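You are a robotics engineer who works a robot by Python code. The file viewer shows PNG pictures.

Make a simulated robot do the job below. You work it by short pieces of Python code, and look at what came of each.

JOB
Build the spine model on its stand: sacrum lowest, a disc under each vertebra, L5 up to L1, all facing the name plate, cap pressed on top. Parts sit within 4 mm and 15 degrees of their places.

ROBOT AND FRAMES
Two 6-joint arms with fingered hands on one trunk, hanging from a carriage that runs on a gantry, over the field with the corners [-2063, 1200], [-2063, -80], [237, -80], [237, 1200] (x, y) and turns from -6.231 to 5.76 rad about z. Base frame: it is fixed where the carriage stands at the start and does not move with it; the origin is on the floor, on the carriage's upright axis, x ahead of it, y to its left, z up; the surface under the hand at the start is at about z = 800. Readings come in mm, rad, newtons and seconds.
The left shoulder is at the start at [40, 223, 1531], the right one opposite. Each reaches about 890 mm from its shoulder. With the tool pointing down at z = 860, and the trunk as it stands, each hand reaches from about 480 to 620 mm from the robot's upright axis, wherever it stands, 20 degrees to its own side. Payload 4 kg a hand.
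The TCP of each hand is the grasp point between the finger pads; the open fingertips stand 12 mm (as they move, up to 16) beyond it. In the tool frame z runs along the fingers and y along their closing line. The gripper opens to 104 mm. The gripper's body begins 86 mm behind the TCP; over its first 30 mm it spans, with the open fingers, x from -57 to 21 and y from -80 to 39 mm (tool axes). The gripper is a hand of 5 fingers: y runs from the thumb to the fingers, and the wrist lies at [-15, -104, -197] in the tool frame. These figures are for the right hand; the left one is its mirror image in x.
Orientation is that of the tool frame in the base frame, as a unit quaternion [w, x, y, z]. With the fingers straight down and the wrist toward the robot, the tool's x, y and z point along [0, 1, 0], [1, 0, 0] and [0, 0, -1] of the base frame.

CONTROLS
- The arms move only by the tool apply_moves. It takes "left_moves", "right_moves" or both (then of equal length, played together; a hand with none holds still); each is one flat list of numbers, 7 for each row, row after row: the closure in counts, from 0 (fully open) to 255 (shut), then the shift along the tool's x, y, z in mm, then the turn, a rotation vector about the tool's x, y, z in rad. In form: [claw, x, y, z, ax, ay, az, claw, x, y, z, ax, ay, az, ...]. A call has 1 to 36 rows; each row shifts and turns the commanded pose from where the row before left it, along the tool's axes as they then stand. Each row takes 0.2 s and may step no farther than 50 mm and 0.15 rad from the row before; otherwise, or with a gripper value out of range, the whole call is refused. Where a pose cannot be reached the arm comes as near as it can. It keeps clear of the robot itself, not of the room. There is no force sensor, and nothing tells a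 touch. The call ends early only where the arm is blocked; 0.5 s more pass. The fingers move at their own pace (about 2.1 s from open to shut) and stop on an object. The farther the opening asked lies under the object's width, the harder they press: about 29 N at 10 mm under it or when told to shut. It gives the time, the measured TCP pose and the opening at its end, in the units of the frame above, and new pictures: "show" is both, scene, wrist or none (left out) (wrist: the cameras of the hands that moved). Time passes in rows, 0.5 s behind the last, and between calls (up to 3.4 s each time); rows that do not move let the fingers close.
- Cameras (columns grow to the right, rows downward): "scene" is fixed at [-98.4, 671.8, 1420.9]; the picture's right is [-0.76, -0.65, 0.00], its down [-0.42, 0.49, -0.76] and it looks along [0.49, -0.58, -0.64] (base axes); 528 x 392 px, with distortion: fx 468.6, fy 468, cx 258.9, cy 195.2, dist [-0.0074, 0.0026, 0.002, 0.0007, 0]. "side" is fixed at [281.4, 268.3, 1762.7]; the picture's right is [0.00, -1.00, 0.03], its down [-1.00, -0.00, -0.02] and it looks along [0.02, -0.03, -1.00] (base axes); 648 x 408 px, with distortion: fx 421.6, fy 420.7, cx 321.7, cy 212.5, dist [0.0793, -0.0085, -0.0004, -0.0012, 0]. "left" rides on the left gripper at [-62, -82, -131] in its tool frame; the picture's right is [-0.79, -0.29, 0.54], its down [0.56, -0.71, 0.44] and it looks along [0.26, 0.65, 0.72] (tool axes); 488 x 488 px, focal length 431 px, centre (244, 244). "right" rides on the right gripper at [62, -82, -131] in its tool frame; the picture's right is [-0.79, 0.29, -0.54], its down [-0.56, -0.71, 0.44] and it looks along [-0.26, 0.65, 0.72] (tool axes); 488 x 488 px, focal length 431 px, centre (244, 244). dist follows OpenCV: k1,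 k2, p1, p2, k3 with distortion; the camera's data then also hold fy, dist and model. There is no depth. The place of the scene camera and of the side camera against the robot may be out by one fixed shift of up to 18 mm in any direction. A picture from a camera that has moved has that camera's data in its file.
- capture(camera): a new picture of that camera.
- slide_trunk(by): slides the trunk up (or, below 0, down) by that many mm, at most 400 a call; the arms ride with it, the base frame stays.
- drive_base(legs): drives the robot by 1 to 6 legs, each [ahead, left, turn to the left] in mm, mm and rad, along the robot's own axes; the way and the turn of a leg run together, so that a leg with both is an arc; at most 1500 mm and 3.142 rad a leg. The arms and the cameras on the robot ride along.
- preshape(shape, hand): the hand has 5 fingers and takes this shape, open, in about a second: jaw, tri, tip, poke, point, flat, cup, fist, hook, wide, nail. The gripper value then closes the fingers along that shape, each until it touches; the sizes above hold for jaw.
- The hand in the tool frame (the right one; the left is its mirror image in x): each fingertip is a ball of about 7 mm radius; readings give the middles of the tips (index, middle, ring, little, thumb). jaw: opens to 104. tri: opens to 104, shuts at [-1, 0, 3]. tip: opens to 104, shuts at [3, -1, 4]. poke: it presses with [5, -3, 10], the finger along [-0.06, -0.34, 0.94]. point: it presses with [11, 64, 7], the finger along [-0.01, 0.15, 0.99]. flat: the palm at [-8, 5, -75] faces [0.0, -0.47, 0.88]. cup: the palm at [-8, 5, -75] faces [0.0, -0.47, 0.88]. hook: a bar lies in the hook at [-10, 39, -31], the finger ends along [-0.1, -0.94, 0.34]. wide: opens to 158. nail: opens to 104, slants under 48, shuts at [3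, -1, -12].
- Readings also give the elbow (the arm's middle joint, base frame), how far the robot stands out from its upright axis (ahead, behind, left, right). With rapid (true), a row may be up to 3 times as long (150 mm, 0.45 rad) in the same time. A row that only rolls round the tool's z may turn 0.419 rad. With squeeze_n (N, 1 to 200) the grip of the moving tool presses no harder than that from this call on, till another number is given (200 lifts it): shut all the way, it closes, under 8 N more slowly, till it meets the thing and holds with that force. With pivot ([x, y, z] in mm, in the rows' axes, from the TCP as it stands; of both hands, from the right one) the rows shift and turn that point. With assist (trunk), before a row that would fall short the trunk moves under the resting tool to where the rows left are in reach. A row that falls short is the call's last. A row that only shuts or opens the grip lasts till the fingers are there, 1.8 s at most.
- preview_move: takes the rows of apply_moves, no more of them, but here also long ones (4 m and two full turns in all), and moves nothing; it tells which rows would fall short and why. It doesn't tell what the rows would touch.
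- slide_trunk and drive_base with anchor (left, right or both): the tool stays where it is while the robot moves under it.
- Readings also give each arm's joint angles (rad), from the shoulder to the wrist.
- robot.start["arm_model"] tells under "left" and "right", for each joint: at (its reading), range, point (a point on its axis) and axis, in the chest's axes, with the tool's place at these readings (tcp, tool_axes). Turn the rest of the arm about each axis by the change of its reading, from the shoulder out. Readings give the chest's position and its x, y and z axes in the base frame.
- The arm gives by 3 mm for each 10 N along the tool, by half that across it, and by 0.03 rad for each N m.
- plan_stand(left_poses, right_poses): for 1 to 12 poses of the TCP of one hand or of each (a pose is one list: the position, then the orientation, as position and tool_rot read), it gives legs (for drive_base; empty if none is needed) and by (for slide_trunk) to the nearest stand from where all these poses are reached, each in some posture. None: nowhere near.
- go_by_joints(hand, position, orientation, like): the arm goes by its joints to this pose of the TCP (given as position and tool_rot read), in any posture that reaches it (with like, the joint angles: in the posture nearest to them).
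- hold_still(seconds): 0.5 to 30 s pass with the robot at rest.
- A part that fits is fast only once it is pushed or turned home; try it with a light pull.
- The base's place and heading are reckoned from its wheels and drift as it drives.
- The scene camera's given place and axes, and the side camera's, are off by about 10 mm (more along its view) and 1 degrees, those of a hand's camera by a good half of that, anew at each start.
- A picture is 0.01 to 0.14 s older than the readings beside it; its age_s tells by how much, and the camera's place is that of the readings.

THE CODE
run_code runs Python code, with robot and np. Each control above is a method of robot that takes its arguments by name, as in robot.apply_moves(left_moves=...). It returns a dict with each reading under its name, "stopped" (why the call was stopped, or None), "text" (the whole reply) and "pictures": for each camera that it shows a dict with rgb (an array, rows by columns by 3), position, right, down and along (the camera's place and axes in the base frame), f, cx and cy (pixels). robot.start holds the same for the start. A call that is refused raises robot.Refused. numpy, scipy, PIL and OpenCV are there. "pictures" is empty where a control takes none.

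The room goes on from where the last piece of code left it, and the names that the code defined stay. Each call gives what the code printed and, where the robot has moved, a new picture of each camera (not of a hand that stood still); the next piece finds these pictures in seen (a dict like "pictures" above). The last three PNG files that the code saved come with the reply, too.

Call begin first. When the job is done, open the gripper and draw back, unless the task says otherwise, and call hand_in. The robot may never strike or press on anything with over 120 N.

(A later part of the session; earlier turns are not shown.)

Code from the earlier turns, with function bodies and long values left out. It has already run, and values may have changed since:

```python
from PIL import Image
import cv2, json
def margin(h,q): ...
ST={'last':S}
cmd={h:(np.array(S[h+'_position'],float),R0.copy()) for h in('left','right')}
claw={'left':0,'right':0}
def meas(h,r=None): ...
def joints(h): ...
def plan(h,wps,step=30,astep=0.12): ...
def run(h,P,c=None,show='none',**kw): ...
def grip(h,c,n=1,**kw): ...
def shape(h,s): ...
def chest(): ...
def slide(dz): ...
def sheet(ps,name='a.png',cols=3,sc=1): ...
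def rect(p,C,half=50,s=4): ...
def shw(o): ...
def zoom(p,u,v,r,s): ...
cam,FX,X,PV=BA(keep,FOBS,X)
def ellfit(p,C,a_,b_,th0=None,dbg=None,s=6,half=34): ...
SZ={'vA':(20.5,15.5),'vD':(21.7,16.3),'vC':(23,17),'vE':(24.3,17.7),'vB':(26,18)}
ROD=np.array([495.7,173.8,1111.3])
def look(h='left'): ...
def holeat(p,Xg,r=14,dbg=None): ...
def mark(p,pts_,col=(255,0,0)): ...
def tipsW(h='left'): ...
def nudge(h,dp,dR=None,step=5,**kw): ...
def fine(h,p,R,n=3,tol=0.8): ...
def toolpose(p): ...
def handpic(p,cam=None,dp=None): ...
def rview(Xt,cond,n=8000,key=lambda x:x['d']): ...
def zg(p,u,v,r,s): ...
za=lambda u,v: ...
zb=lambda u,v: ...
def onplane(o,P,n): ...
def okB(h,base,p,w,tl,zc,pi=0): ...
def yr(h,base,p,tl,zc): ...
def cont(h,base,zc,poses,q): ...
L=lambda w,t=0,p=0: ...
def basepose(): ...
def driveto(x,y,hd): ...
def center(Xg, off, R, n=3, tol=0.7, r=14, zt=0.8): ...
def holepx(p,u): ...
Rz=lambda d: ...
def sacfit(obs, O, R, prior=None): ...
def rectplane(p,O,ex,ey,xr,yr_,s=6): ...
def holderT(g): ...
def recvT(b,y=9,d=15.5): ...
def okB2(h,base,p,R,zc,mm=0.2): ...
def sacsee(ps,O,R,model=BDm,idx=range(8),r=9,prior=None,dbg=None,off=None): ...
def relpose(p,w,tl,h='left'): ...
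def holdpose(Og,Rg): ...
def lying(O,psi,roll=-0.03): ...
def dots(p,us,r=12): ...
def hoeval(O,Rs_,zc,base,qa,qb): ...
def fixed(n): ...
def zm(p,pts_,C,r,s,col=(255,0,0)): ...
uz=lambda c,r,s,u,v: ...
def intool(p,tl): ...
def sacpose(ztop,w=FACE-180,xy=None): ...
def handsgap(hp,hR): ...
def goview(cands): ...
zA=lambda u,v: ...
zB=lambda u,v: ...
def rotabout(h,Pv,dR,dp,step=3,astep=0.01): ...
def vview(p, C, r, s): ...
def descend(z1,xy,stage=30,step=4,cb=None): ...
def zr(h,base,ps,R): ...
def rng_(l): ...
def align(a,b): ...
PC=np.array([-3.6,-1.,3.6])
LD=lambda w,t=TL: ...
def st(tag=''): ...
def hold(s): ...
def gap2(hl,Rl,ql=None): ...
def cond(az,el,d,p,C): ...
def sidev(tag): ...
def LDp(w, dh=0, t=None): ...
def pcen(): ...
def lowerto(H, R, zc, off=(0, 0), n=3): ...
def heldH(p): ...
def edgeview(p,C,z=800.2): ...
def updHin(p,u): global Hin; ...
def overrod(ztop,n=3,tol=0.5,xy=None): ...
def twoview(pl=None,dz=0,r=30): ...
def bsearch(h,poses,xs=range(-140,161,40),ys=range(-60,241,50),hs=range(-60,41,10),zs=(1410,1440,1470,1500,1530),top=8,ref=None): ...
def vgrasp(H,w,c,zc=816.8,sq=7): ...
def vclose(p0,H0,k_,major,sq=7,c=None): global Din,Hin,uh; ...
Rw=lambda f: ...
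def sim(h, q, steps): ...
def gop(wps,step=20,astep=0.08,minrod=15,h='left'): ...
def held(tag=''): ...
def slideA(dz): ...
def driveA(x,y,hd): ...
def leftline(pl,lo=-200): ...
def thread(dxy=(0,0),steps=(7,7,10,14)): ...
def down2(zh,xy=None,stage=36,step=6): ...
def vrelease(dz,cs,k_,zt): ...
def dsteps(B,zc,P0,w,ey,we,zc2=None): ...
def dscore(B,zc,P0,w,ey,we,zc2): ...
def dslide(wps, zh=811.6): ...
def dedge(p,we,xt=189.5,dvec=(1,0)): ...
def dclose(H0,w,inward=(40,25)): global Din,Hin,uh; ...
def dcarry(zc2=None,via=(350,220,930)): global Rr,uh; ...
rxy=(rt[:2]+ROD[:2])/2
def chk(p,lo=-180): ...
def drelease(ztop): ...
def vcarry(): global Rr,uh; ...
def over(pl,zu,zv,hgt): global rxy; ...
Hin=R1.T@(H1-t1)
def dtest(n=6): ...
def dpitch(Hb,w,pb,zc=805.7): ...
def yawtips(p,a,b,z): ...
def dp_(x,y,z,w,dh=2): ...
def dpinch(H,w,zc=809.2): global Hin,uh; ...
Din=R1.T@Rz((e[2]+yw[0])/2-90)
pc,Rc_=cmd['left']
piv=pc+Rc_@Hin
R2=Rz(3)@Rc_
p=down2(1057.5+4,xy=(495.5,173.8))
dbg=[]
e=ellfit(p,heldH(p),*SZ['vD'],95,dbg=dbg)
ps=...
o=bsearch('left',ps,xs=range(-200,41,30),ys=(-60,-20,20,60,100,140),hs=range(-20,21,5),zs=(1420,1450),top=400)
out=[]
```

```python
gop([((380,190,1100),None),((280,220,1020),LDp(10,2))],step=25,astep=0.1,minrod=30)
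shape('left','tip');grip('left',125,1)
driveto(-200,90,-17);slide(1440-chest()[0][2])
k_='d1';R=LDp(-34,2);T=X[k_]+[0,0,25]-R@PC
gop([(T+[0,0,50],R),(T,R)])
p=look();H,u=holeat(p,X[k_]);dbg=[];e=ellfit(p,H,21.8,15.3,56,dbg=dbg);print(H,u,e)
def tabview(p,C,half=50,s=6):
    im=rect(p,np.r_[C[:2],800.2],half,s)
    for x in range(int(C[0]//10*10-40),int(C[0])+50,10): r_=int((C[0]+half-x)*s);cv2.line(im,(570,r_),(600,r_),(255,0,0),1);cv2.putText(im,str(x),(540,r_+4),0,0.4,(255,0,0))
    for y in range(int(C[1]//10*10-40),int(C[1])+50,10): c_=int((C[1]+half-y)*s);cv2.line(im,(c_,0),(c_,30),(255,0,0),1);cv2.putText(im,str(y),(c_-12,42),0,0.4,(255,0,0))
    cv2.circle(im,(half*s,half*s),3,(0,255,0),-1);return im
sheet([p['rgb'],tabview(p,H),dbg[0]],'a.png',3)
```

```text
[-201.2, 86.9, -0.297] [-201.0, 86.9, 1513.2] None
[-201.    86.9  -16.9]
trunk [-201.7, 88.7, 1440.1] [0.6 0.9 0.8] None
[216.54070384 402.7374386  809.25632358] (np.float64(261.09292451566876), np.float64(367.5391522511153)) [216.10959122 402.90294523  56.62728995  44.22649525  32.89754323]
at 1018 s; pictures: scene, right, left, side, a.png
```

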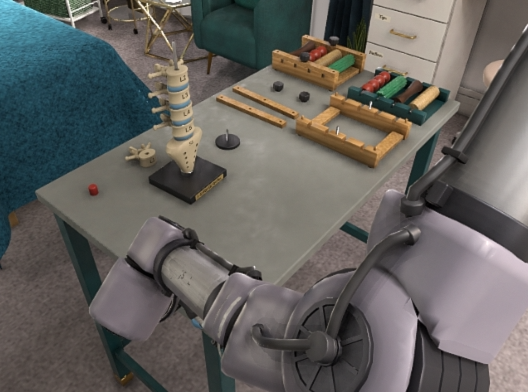

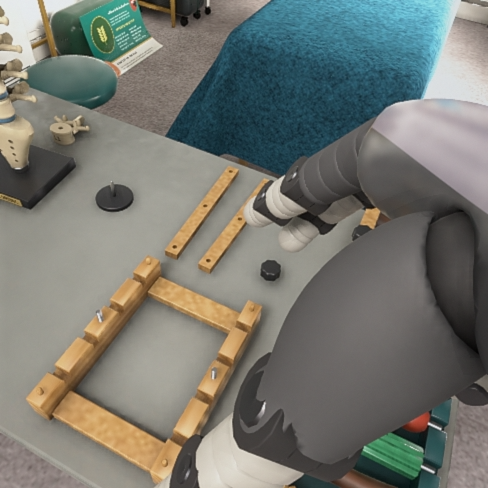

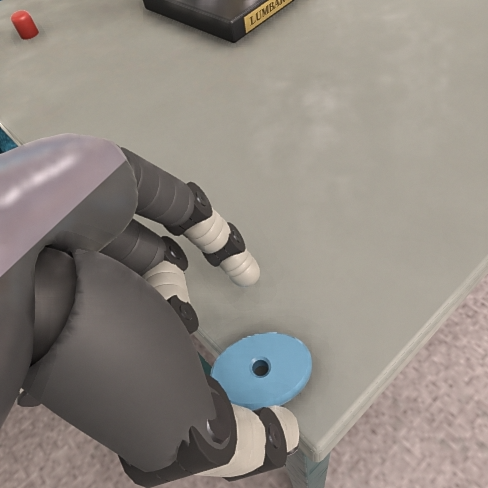

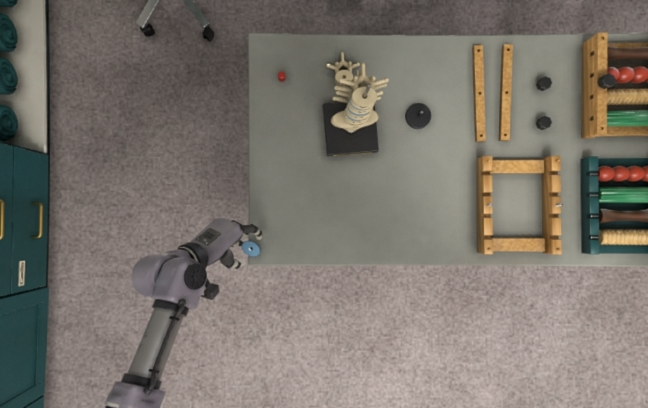

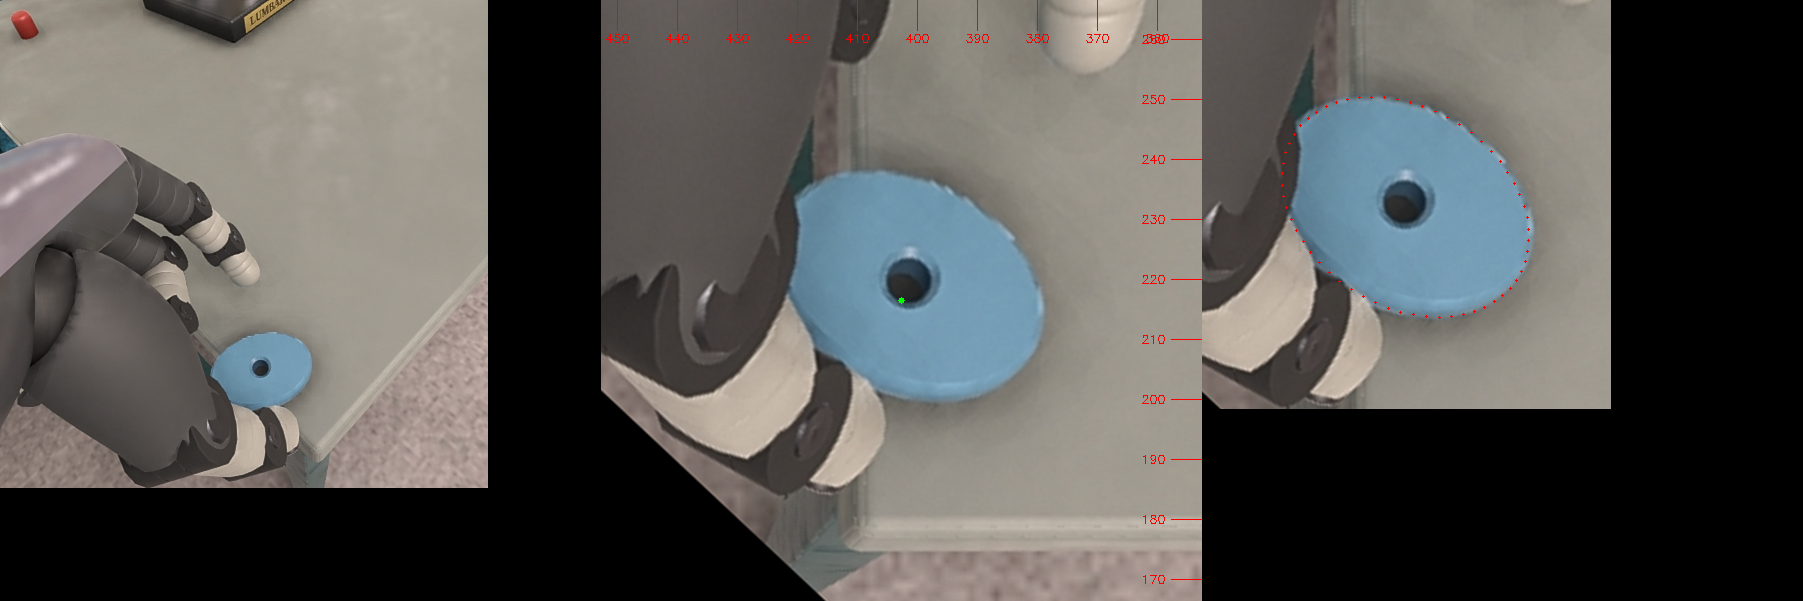

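```python
w=-33.5;R=LDp(w,0.5);off=(Rz(w)@[1.5,0,0])[:2]
grip('left',140,1,squeeze_n=3)
H=lowerto(H,R,809.8,off=off);ST['verb']=False
p0,H=center(H,np.r_[off,809.0-H[2]]-R@PC,R,n=2,zt=0.7,tol=1.0);H0,u0=holeat(p0,H);t,Rt=toolpose(p0);print(H0,u0,Rz(-w)@(t+Rt@PC-H0));st()
sheet([tabview(p0,H0,),zoom(p0,265,345,100,3)],'a.png',2)
```

```text
hole [216.6 401.5 809.3] e [-1.7 -1.3 -3.4] rot [-1. -3.  1.]
  hole [216.1 402.7 809.3] e [ 0.9  1.  -1.2] rot [-5. -3.  2.]
  hole [217.1 402.7 809.3] e [ 0.6 -1.6 -0.4] rot [-4. -2.  4.]
  hole [216.5 401.3 809.3] e [-0.7  1.   0.1] rot [-3. -5.  2.]
down cmd z 811.5 err [ 0.7 -0.5  0.5] [ 2.  5. -3.] tips z [810.1 811.3] [[-7.7, 29.3, 3.7], [0.2, -32.5, 3.0]]
  hole [216.5 401.6 809.3] e [-0.5  0.6 -1.3] rot [-3. -5.  3.]
  hole [216.8 402.9 809.3] e [ 0.4  1.7 -0.7] rot [-4. -3.  3.]
  hole [217.2 401.9 809.3] e [ 0.3 -0.  -0.6] rot [-3. -2.  0.]
[217.23487609 401.91586446 809.25632358] (np.float64(256.59485330161834), np.float64(345.07159113549426)) [ 1.24563057 -0.10634687  0.32408603]
 cmd z 809.9 err [ 0.2 -0.8  1.8] [ 3.  3. -3.] tips z [809.9 810.9] [[-7.7, 29.3, 3.7], [0.2, -32.5, 3.0]]
at 1024 s; pictures: scene, left, side, a.png
```

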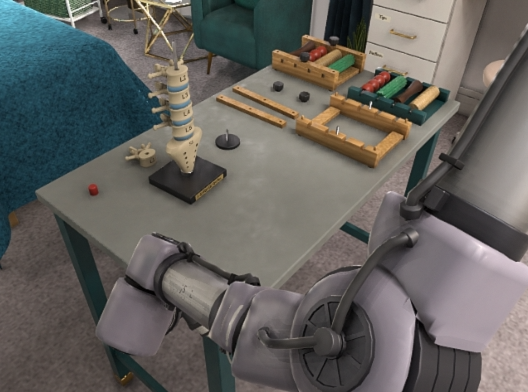

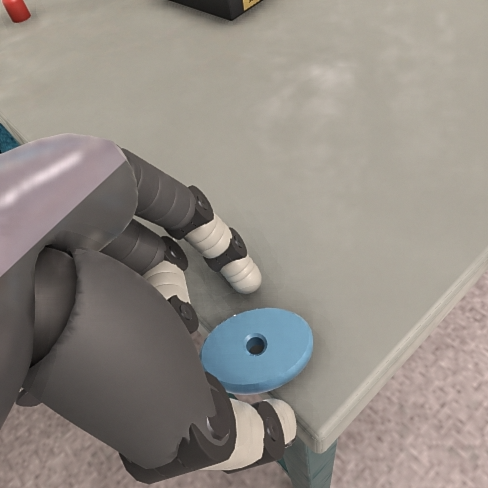

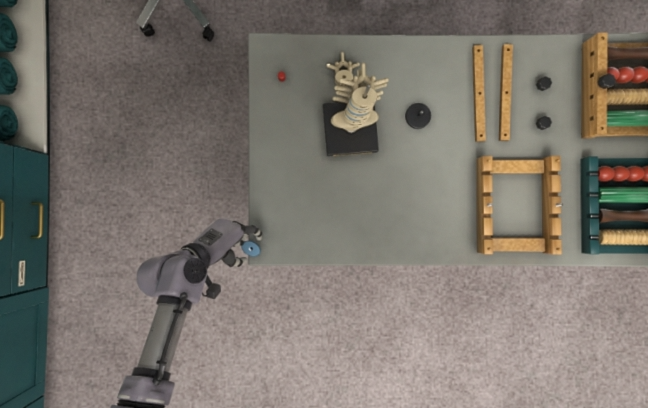

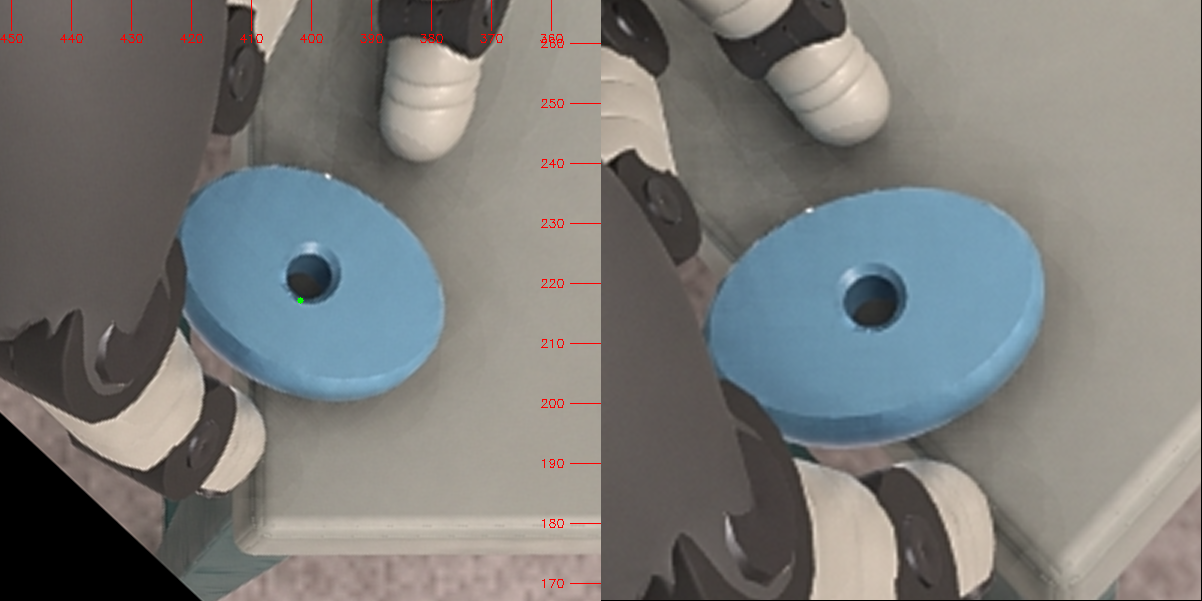

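```python
nudge('left',(0,0,-0.7));grip('left',160,1);grip('left',255,3,squeeze_n=3);st('shut')
p1=look();H1,u1=holeat(p1,H0);t1,R1=toolpose(p1);Hin=R1.T@(H1-t1);uh=np.array(u1);print(H1.round(1),uh.round(1),Hin.round(1),ST['last']['left_opening'])
assert 25<ST['last']['left_opening']<35
run('left',plan('left',[(cmd['left'][0]+[0,-1,3],None),(cmd['left'][0]+[2,-26,3.5],None)],3))
p2=held();print(heldH(p2))
sheet([zoom(x,265,345,100,2.4) for x in(p1,p2)],'a.png',2)
```

```text
shut cmd z 809.2 err [-0.8 -0.5  2.2] [ 3.  0. -3.] tips z [808.8 809.7] [[-6.4, 19.6, 4.7], [0.3, -23.0, 3.3]]
[217.2 401.1 809.3] [257.7 342.2] [-3.9 -1.2  4.1] 28.4
 held px [0.5 1.9] open 25.8
[220.86270145 374.90992058 813.89017268]
at 1029 s; pictures: scene, left, side, a.png
```

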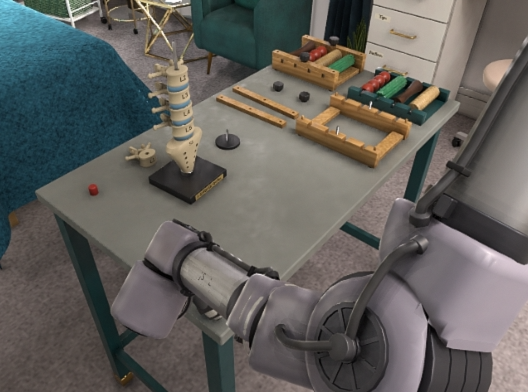

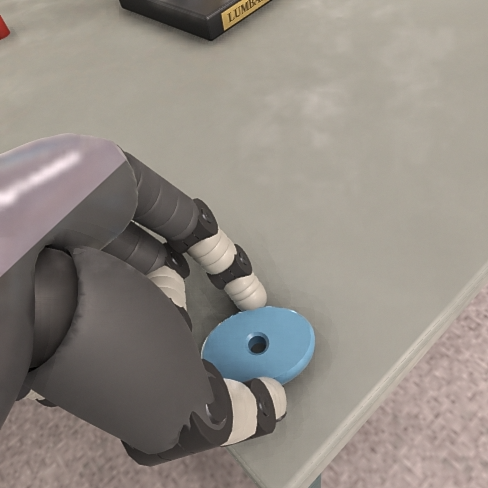

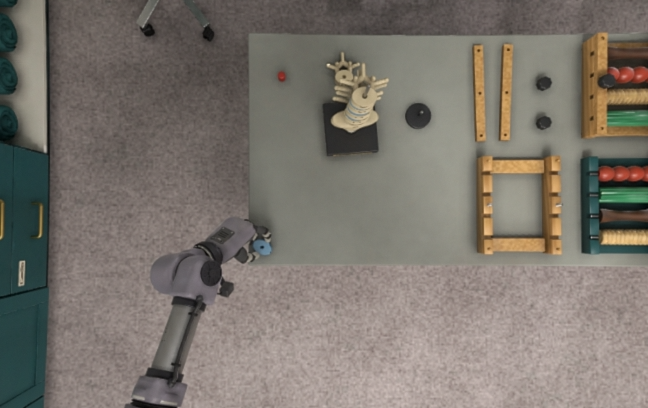

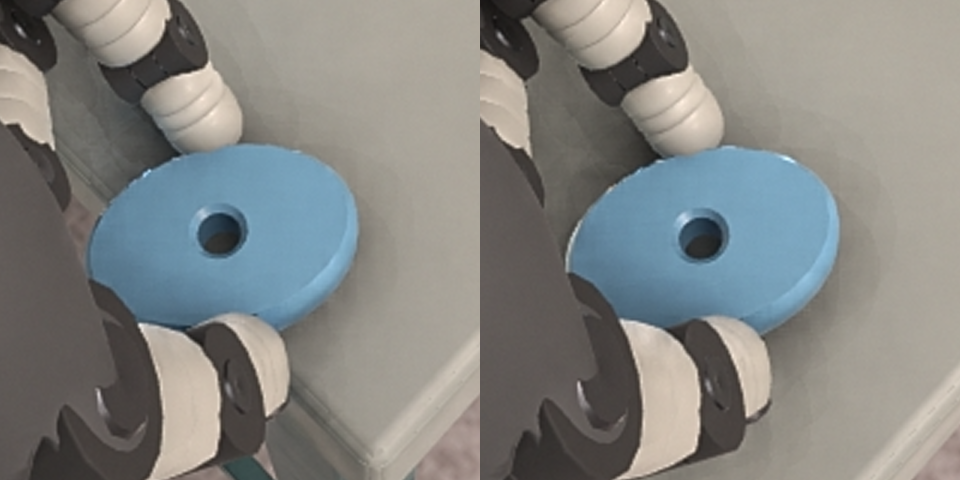

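```python
print(ST['last']['time'],meas('left')[0],cmd['left'][0].round(1),claw,np.round(basepose(),1),chest()[0])
p=held();print(heldH(p).round(1));st()
sheet([p['rgb'],zoom(p,265,345,100,2.44)],'a.png',2)
```

```text
1029.1 [224.5 379.2 815.8] [222.7 380.1 812.7] {'left': 255, 'right': 0} [-201.7   88.7  -16.9] [-201.7   88.7 1440.1]
 held px [0.5 1.9] open 25.8
[220.9 374.9 813.9]
 cmd z 812.7 err [ 1.8 -0.9  3.1] [ 3.  3. -3.] tips z [813.1 814.5] [[-6.4, 19.6, 4.7], [0.5, -23.2, 2.8]]
at 1029 s; pictures: a.png
```

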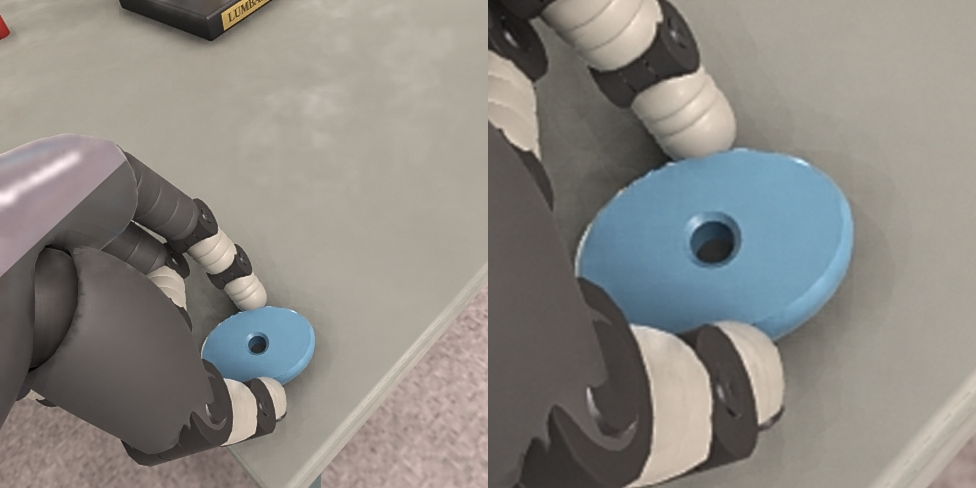

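```python
uh=updHin(p,uh)
p=dslide([(215,352,-20),(208,335,-10),(201,328,-8)])
```

```text
[ 0.8 -0.6] [215.6 354.3 809.8] 26.2
[ 1.2 -0.5] [207.5 334.6 811.6] 26.3
[ 1.1 -0.4] [201.1 327.  811.4] 26.3
at 1033 s; pictures: scene, left, side, a.png
```

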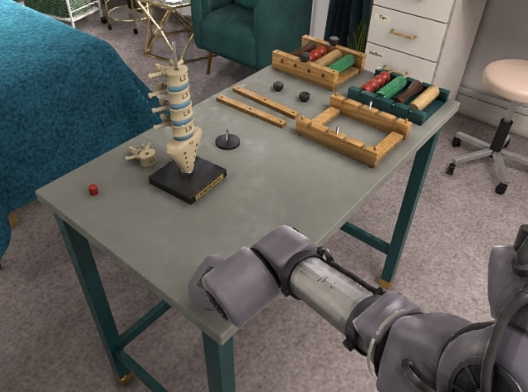

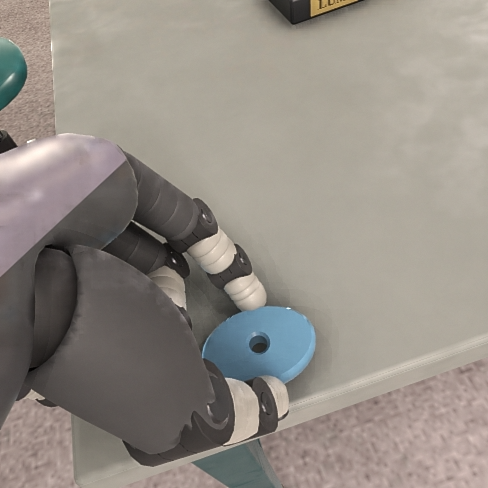

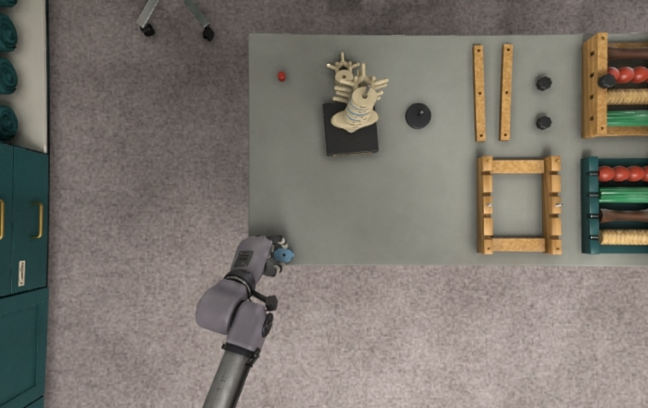

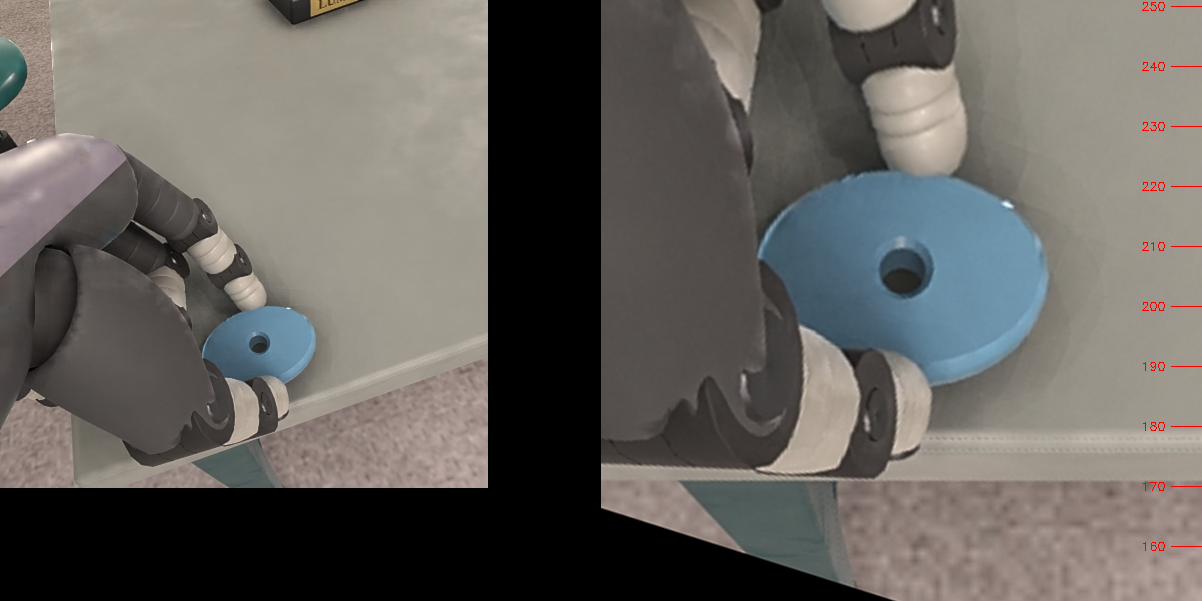

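```python
p0,H0,wd=dedge(p,-7,xt=189.5);print(wd)
```

```text
[-0.09350215  0.30838885] [188.6 328.3 810.6]
[188.9 328.2 809.4] [188.3 328.5  87.3  45.   33.6]
  hole [188.3 327.5 809.4] e [-1.2 -0.2 -1.1] rot [-3. -2. -5.]
  hole [188.7 327.1 809.4] e [-0.5  0.5 -0.4] rot [ 1. -3. -3.]
pitched [188.7 327.1 809.4] [255.1 340.9] pinch-hole [ 1.6 -0.3 -3.3] [809.6 802.9]
 cmd z 807.0 err [ 0.5 -0.6  0.8] [-2.  3.  2.] tips z [809.6 802.9] [[-7.8, 26.7, 3.9], [-0.2, -28.7, 3.4]]
-4.845228591713834
at 1038 s; pictures: scene, left, side, a.png
```

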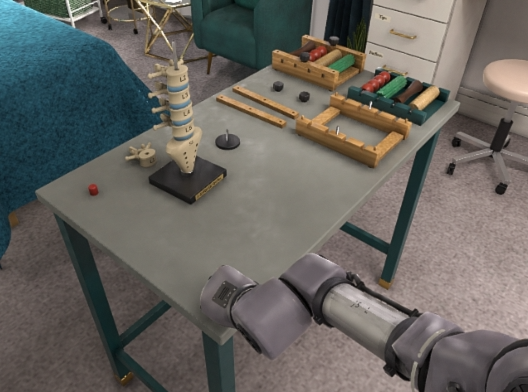

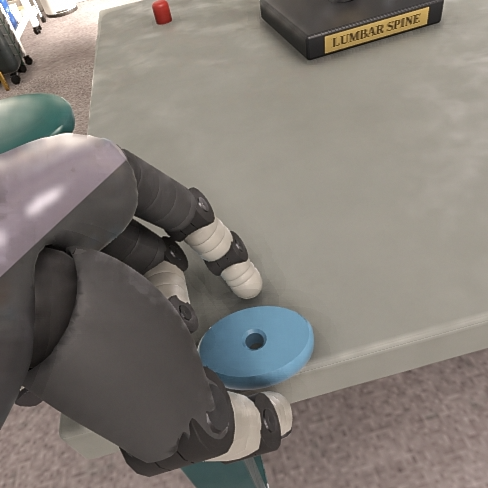

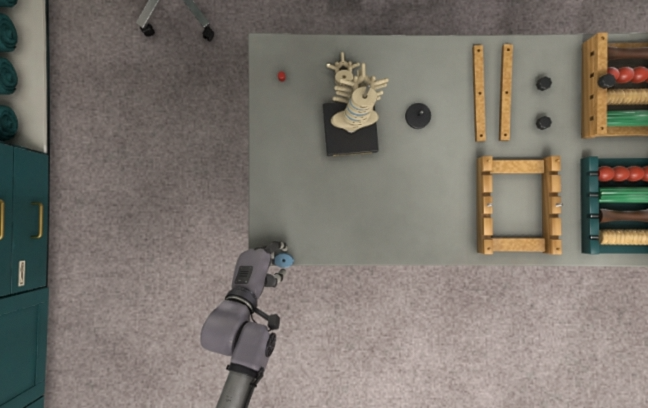

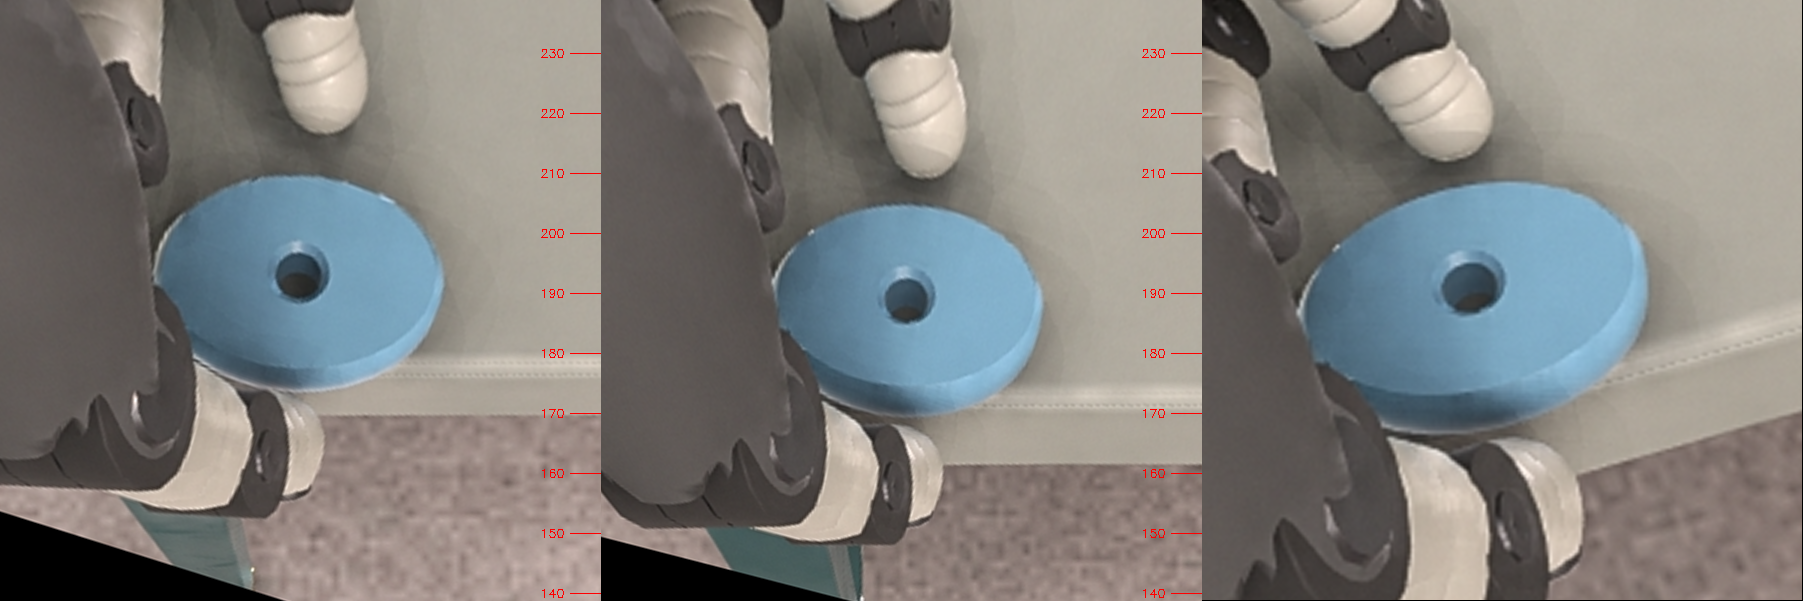

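```python
nudge('left',(-0.3,0,-0.9));st()
dclose(H0,-6,inward=(40,-25));Image.open('a.png').save('b.png')
dtest(4)
B=basepose();zc=chest()[0][2];Rr=Rz(5.1)@Din.T;Tr=np.r_[ROD[:2],1133.];pc,Rc_=cmd['left'];W=np.array([330,290,930.])
for z2 in (1470,1500):
    s=[(B,zc,pc,Rc_),(B,zc,pc+[30,10,70],Rc_),(B,zc,W,Rr),(B,z2,W,Rr),(B,z2,np.array([430,235,1090.]),Rr),(B,z2,Tr+[-5,34,6],Rr),(B,z2,Tr,Rr),(B,z2,Tr-[0,0,64],Rr),(B,z2,Tr+[-8,65,-25],Rr)]
    print(np.array(sim('left',joints('left'),s)[0],float).T)
```

```text
cmd z 806.1 err [1.6 0.2 1.1] [-3.  4.  3.] tips z [809.  802.4] [[-7.8, 26.7, 3.9], [-0.2, -28.7, 3.4]]
shut cmd z 806.1 err [1.8 0.4 1.5] [1. 1. 5.] tips z [808.3 803.2] [[-6.5, 20.4, 4.1], [-0.1, -21.8, 3.3]]
[255.2 339.8] [253.2 335.2] [-4.8  0.1  0.1] 30.1
[253.2 335.2]
[253.5 334.9] 30.2
 held px [-0.1  0. ] open 30.2
[[-6.5, 20.4, 4.1], [-0.1, -21.8, 3.3]]
[[0.   0.   0.   0.   0.   0.   0.   0.  ]
 [0.68 0.67 0.68 0.63 0.58 0.48 0.47 0.51]
 [0.24 0.33 0.37 0.39 0.43 0.46 0.46 0.45]
 [0.34 0.31 0.28 0.24 0.17 0.07 0.07 0.11]]
[[0.   0.   0.   0.   0.   0.   0.   0.  ]
 [0.68 0.67 0.65 0.62 0.57 0.47 0.46 0.51]
 [0.24 0.33 0.32 0.35 0.44 0.47 0.44 0.45]
 [0.34 0.31 0.25 0.22 0.17 0.07 0.06 0.1 ]]
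at 1055 s; pictures: scene, left, side, b.png, a.png
```

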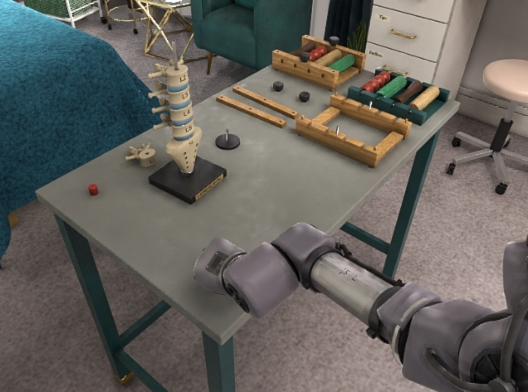

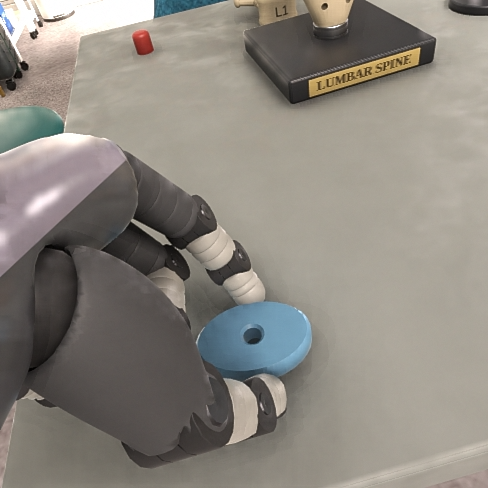

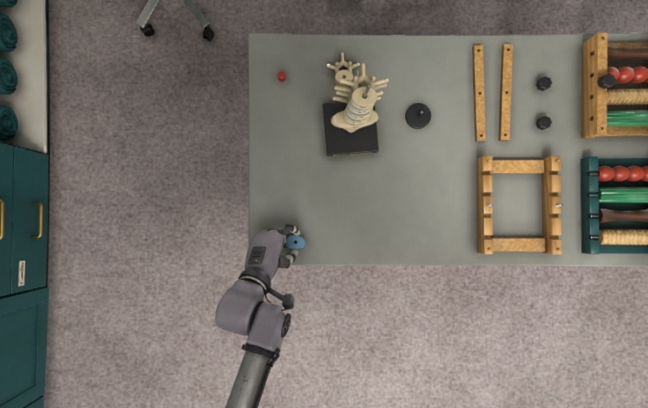

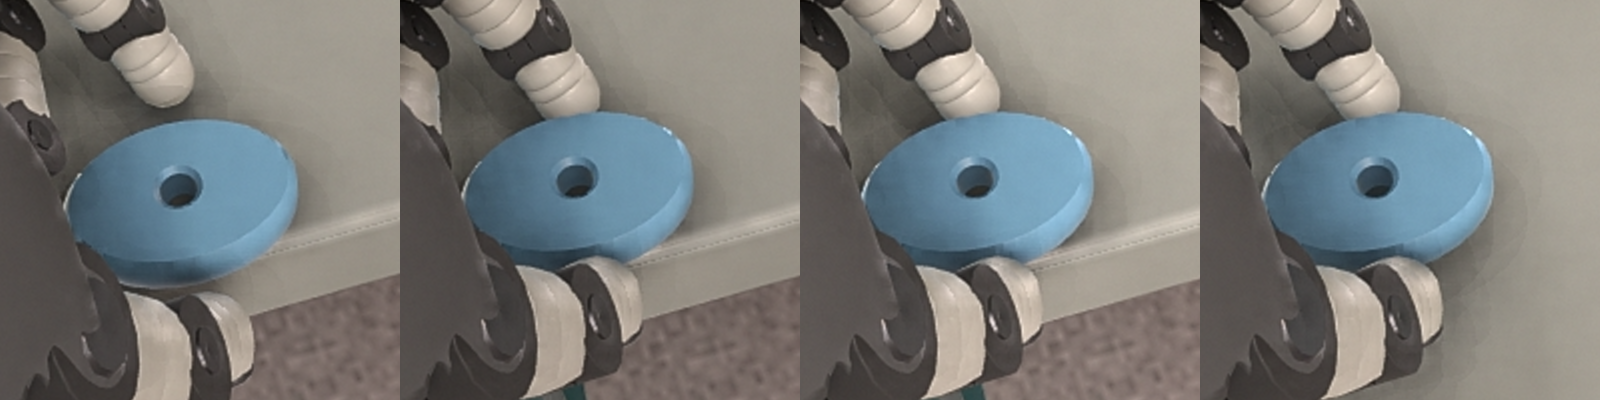

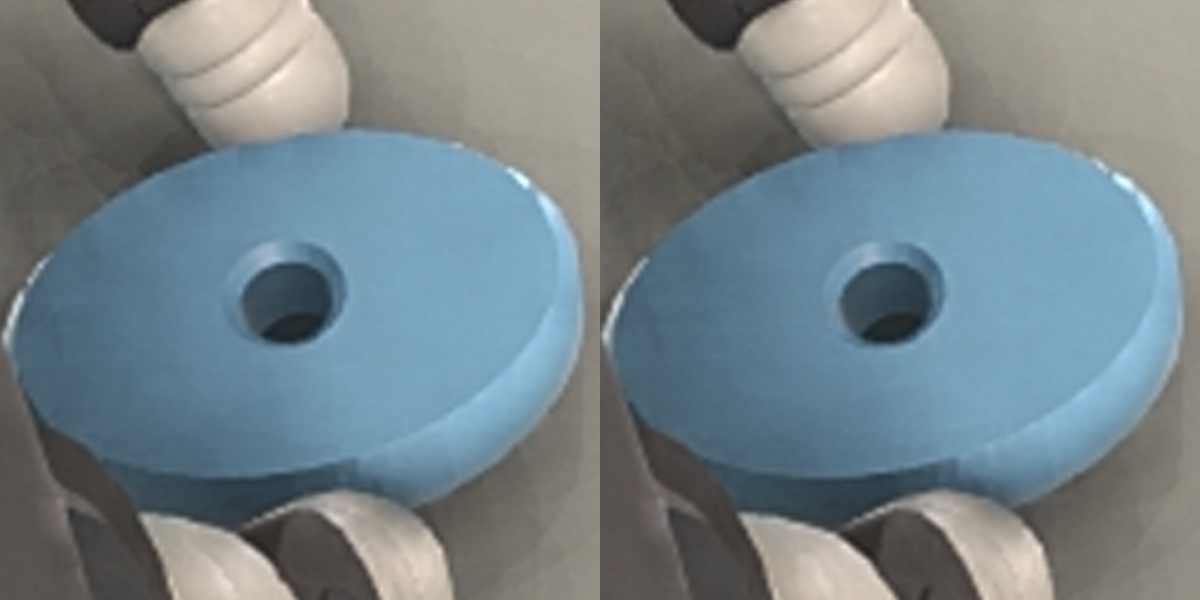

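```python
pl=dcarry(1480,via=(330,290,930))
```

```text
held px [-0.1 -0.9] open 30.2
trunk [-201.4, 89.0, 1479.7] [ 0.7 -1.   1. ] None
 held px [-0.1 -0.9] open 30.2
 held px [1.  0.5] open 28.7
[488.2 207.7 100.9  43.6  30.2]
zoom centre [338. 346.] r 25 s 10
at 1062 s; pictures: scene, right, left, side, a.png
```

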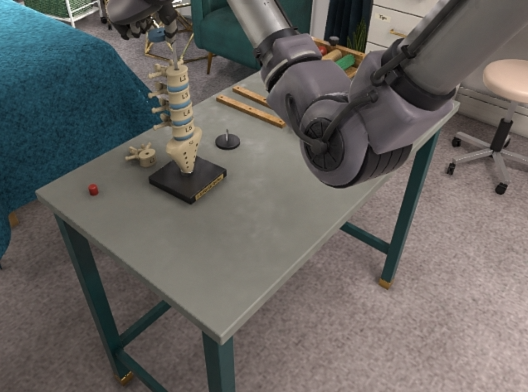

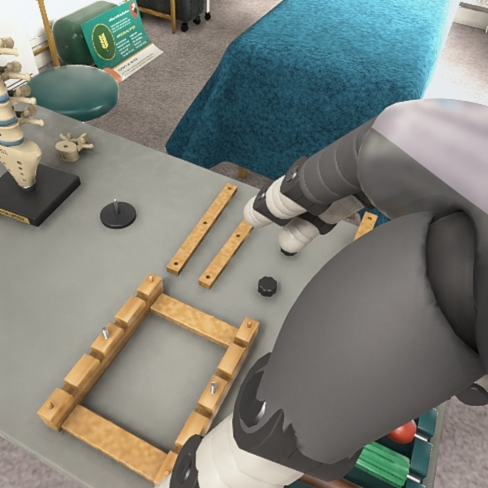

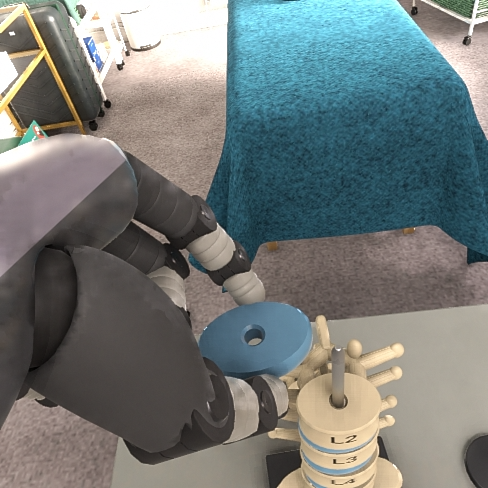

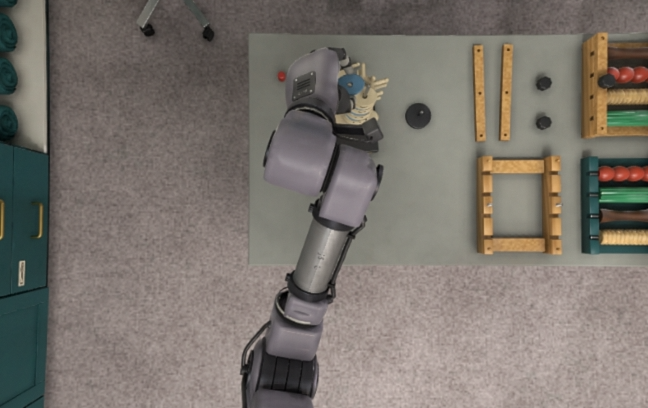

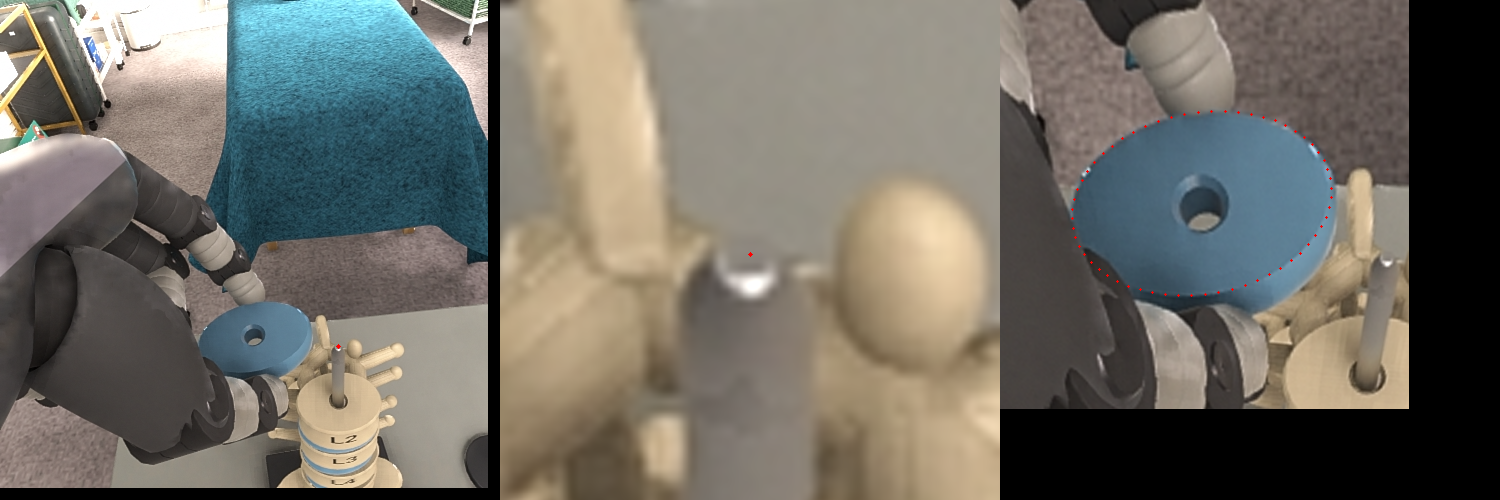

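```python
Rr=Rz(1.1)@Din.T
p=over(pl,247,262,9.4)
```

```text
rod [ 495.3  174.  1111.3]
  e [-0.2 -0.3 -7. ]
  e [-1.7  0.3  0.7]
  e [-0.8 -0.6 -0.3]
left ex [ 0.11 -0.99  0.  ]
at 1065 s; pictures: scene, left, side, a.png
```

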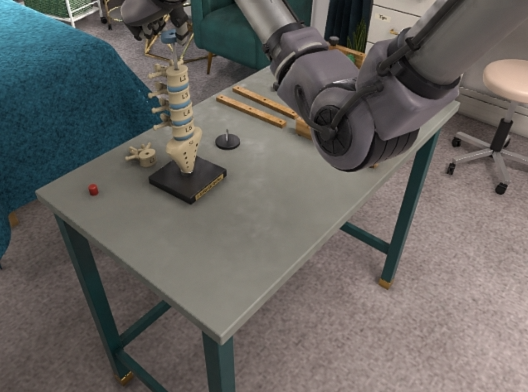

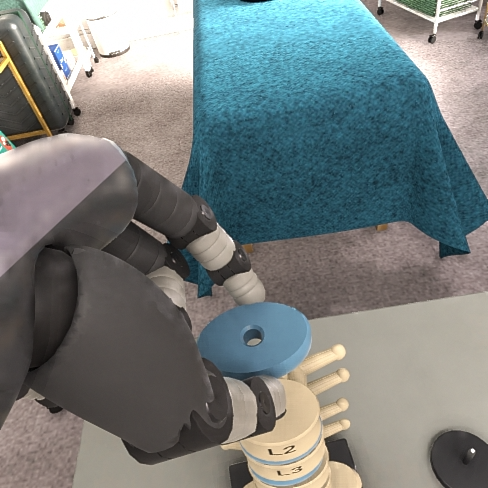

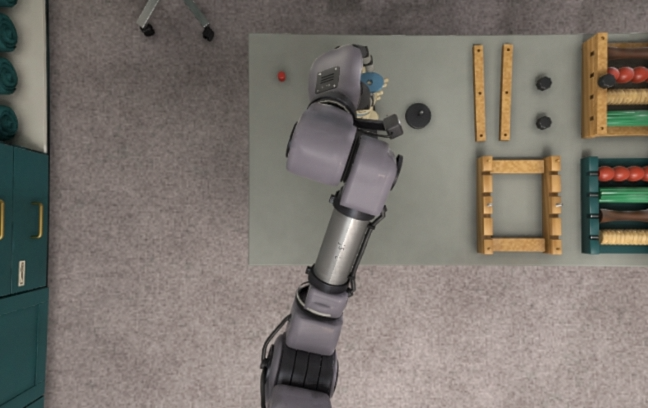

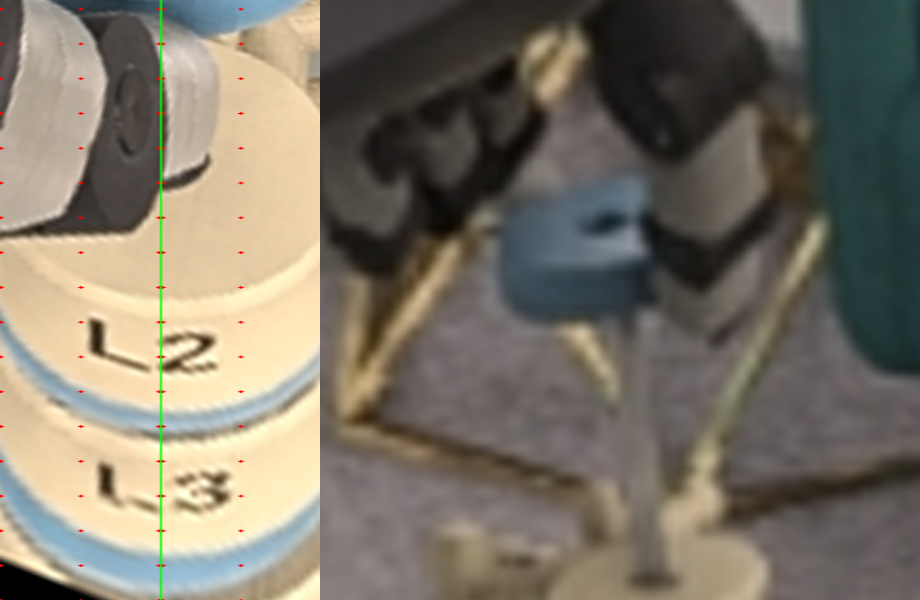

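```python
nudge('left',(-1.1,-0.8,-1));p=look();uh=updHin(p,uh);print(np.r_[rxy,1111.3+9.4]-heldH(p));chk(p,-200)
```

```text
[ 2.91049161  1.04314818 -2.25736743]
left ex [ 0.12 -0.99  0.  ]
at 1065 s; pictures: scene, side, a.png
```

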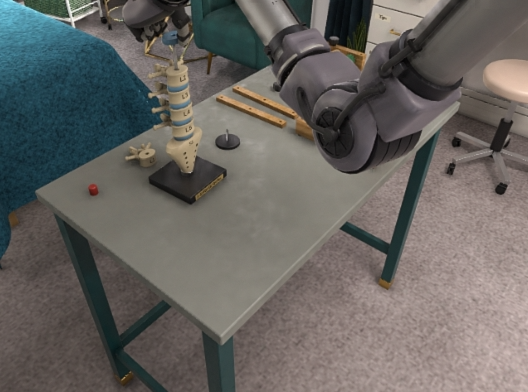

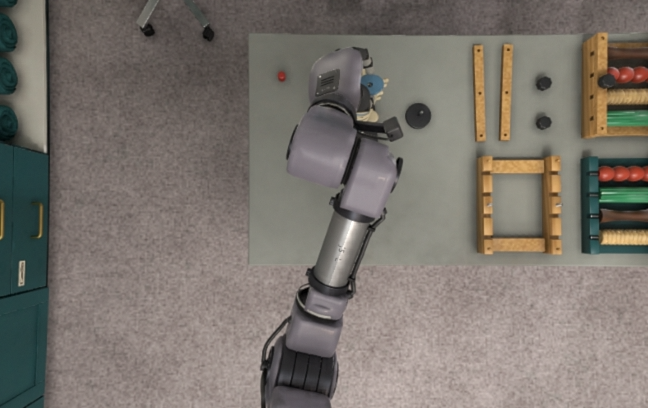

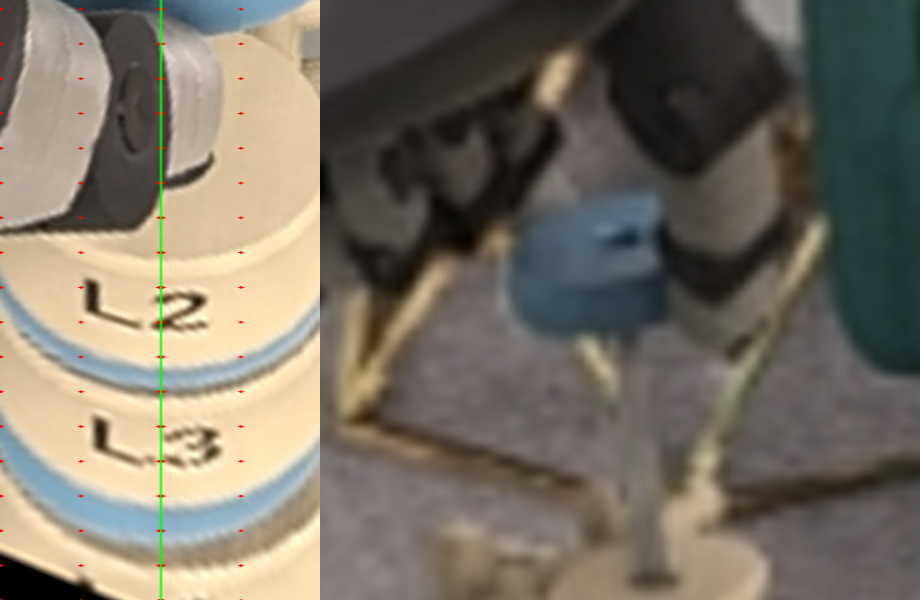

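```python
p=thread((1.0,0.4),steps=(4,4,5,7))
```

```text
z [ 494.5  173.6 1118.5] lag -0.5 px [-0.1  0.3] open 28.5
z [ 494.9  173.8 1113.5] lag -1.1 px [-0.1  0.1] open 28.5
z [ 495.   174.2 1109.6] lag -0.8 px [-0.3 -0.4] open 28.5
z [ 495.5  174.4 1101.2] lag -1.9 px [-2.  -2.9] open 28.9
at 1069 s; pictures: scene, left, side, a.png
```

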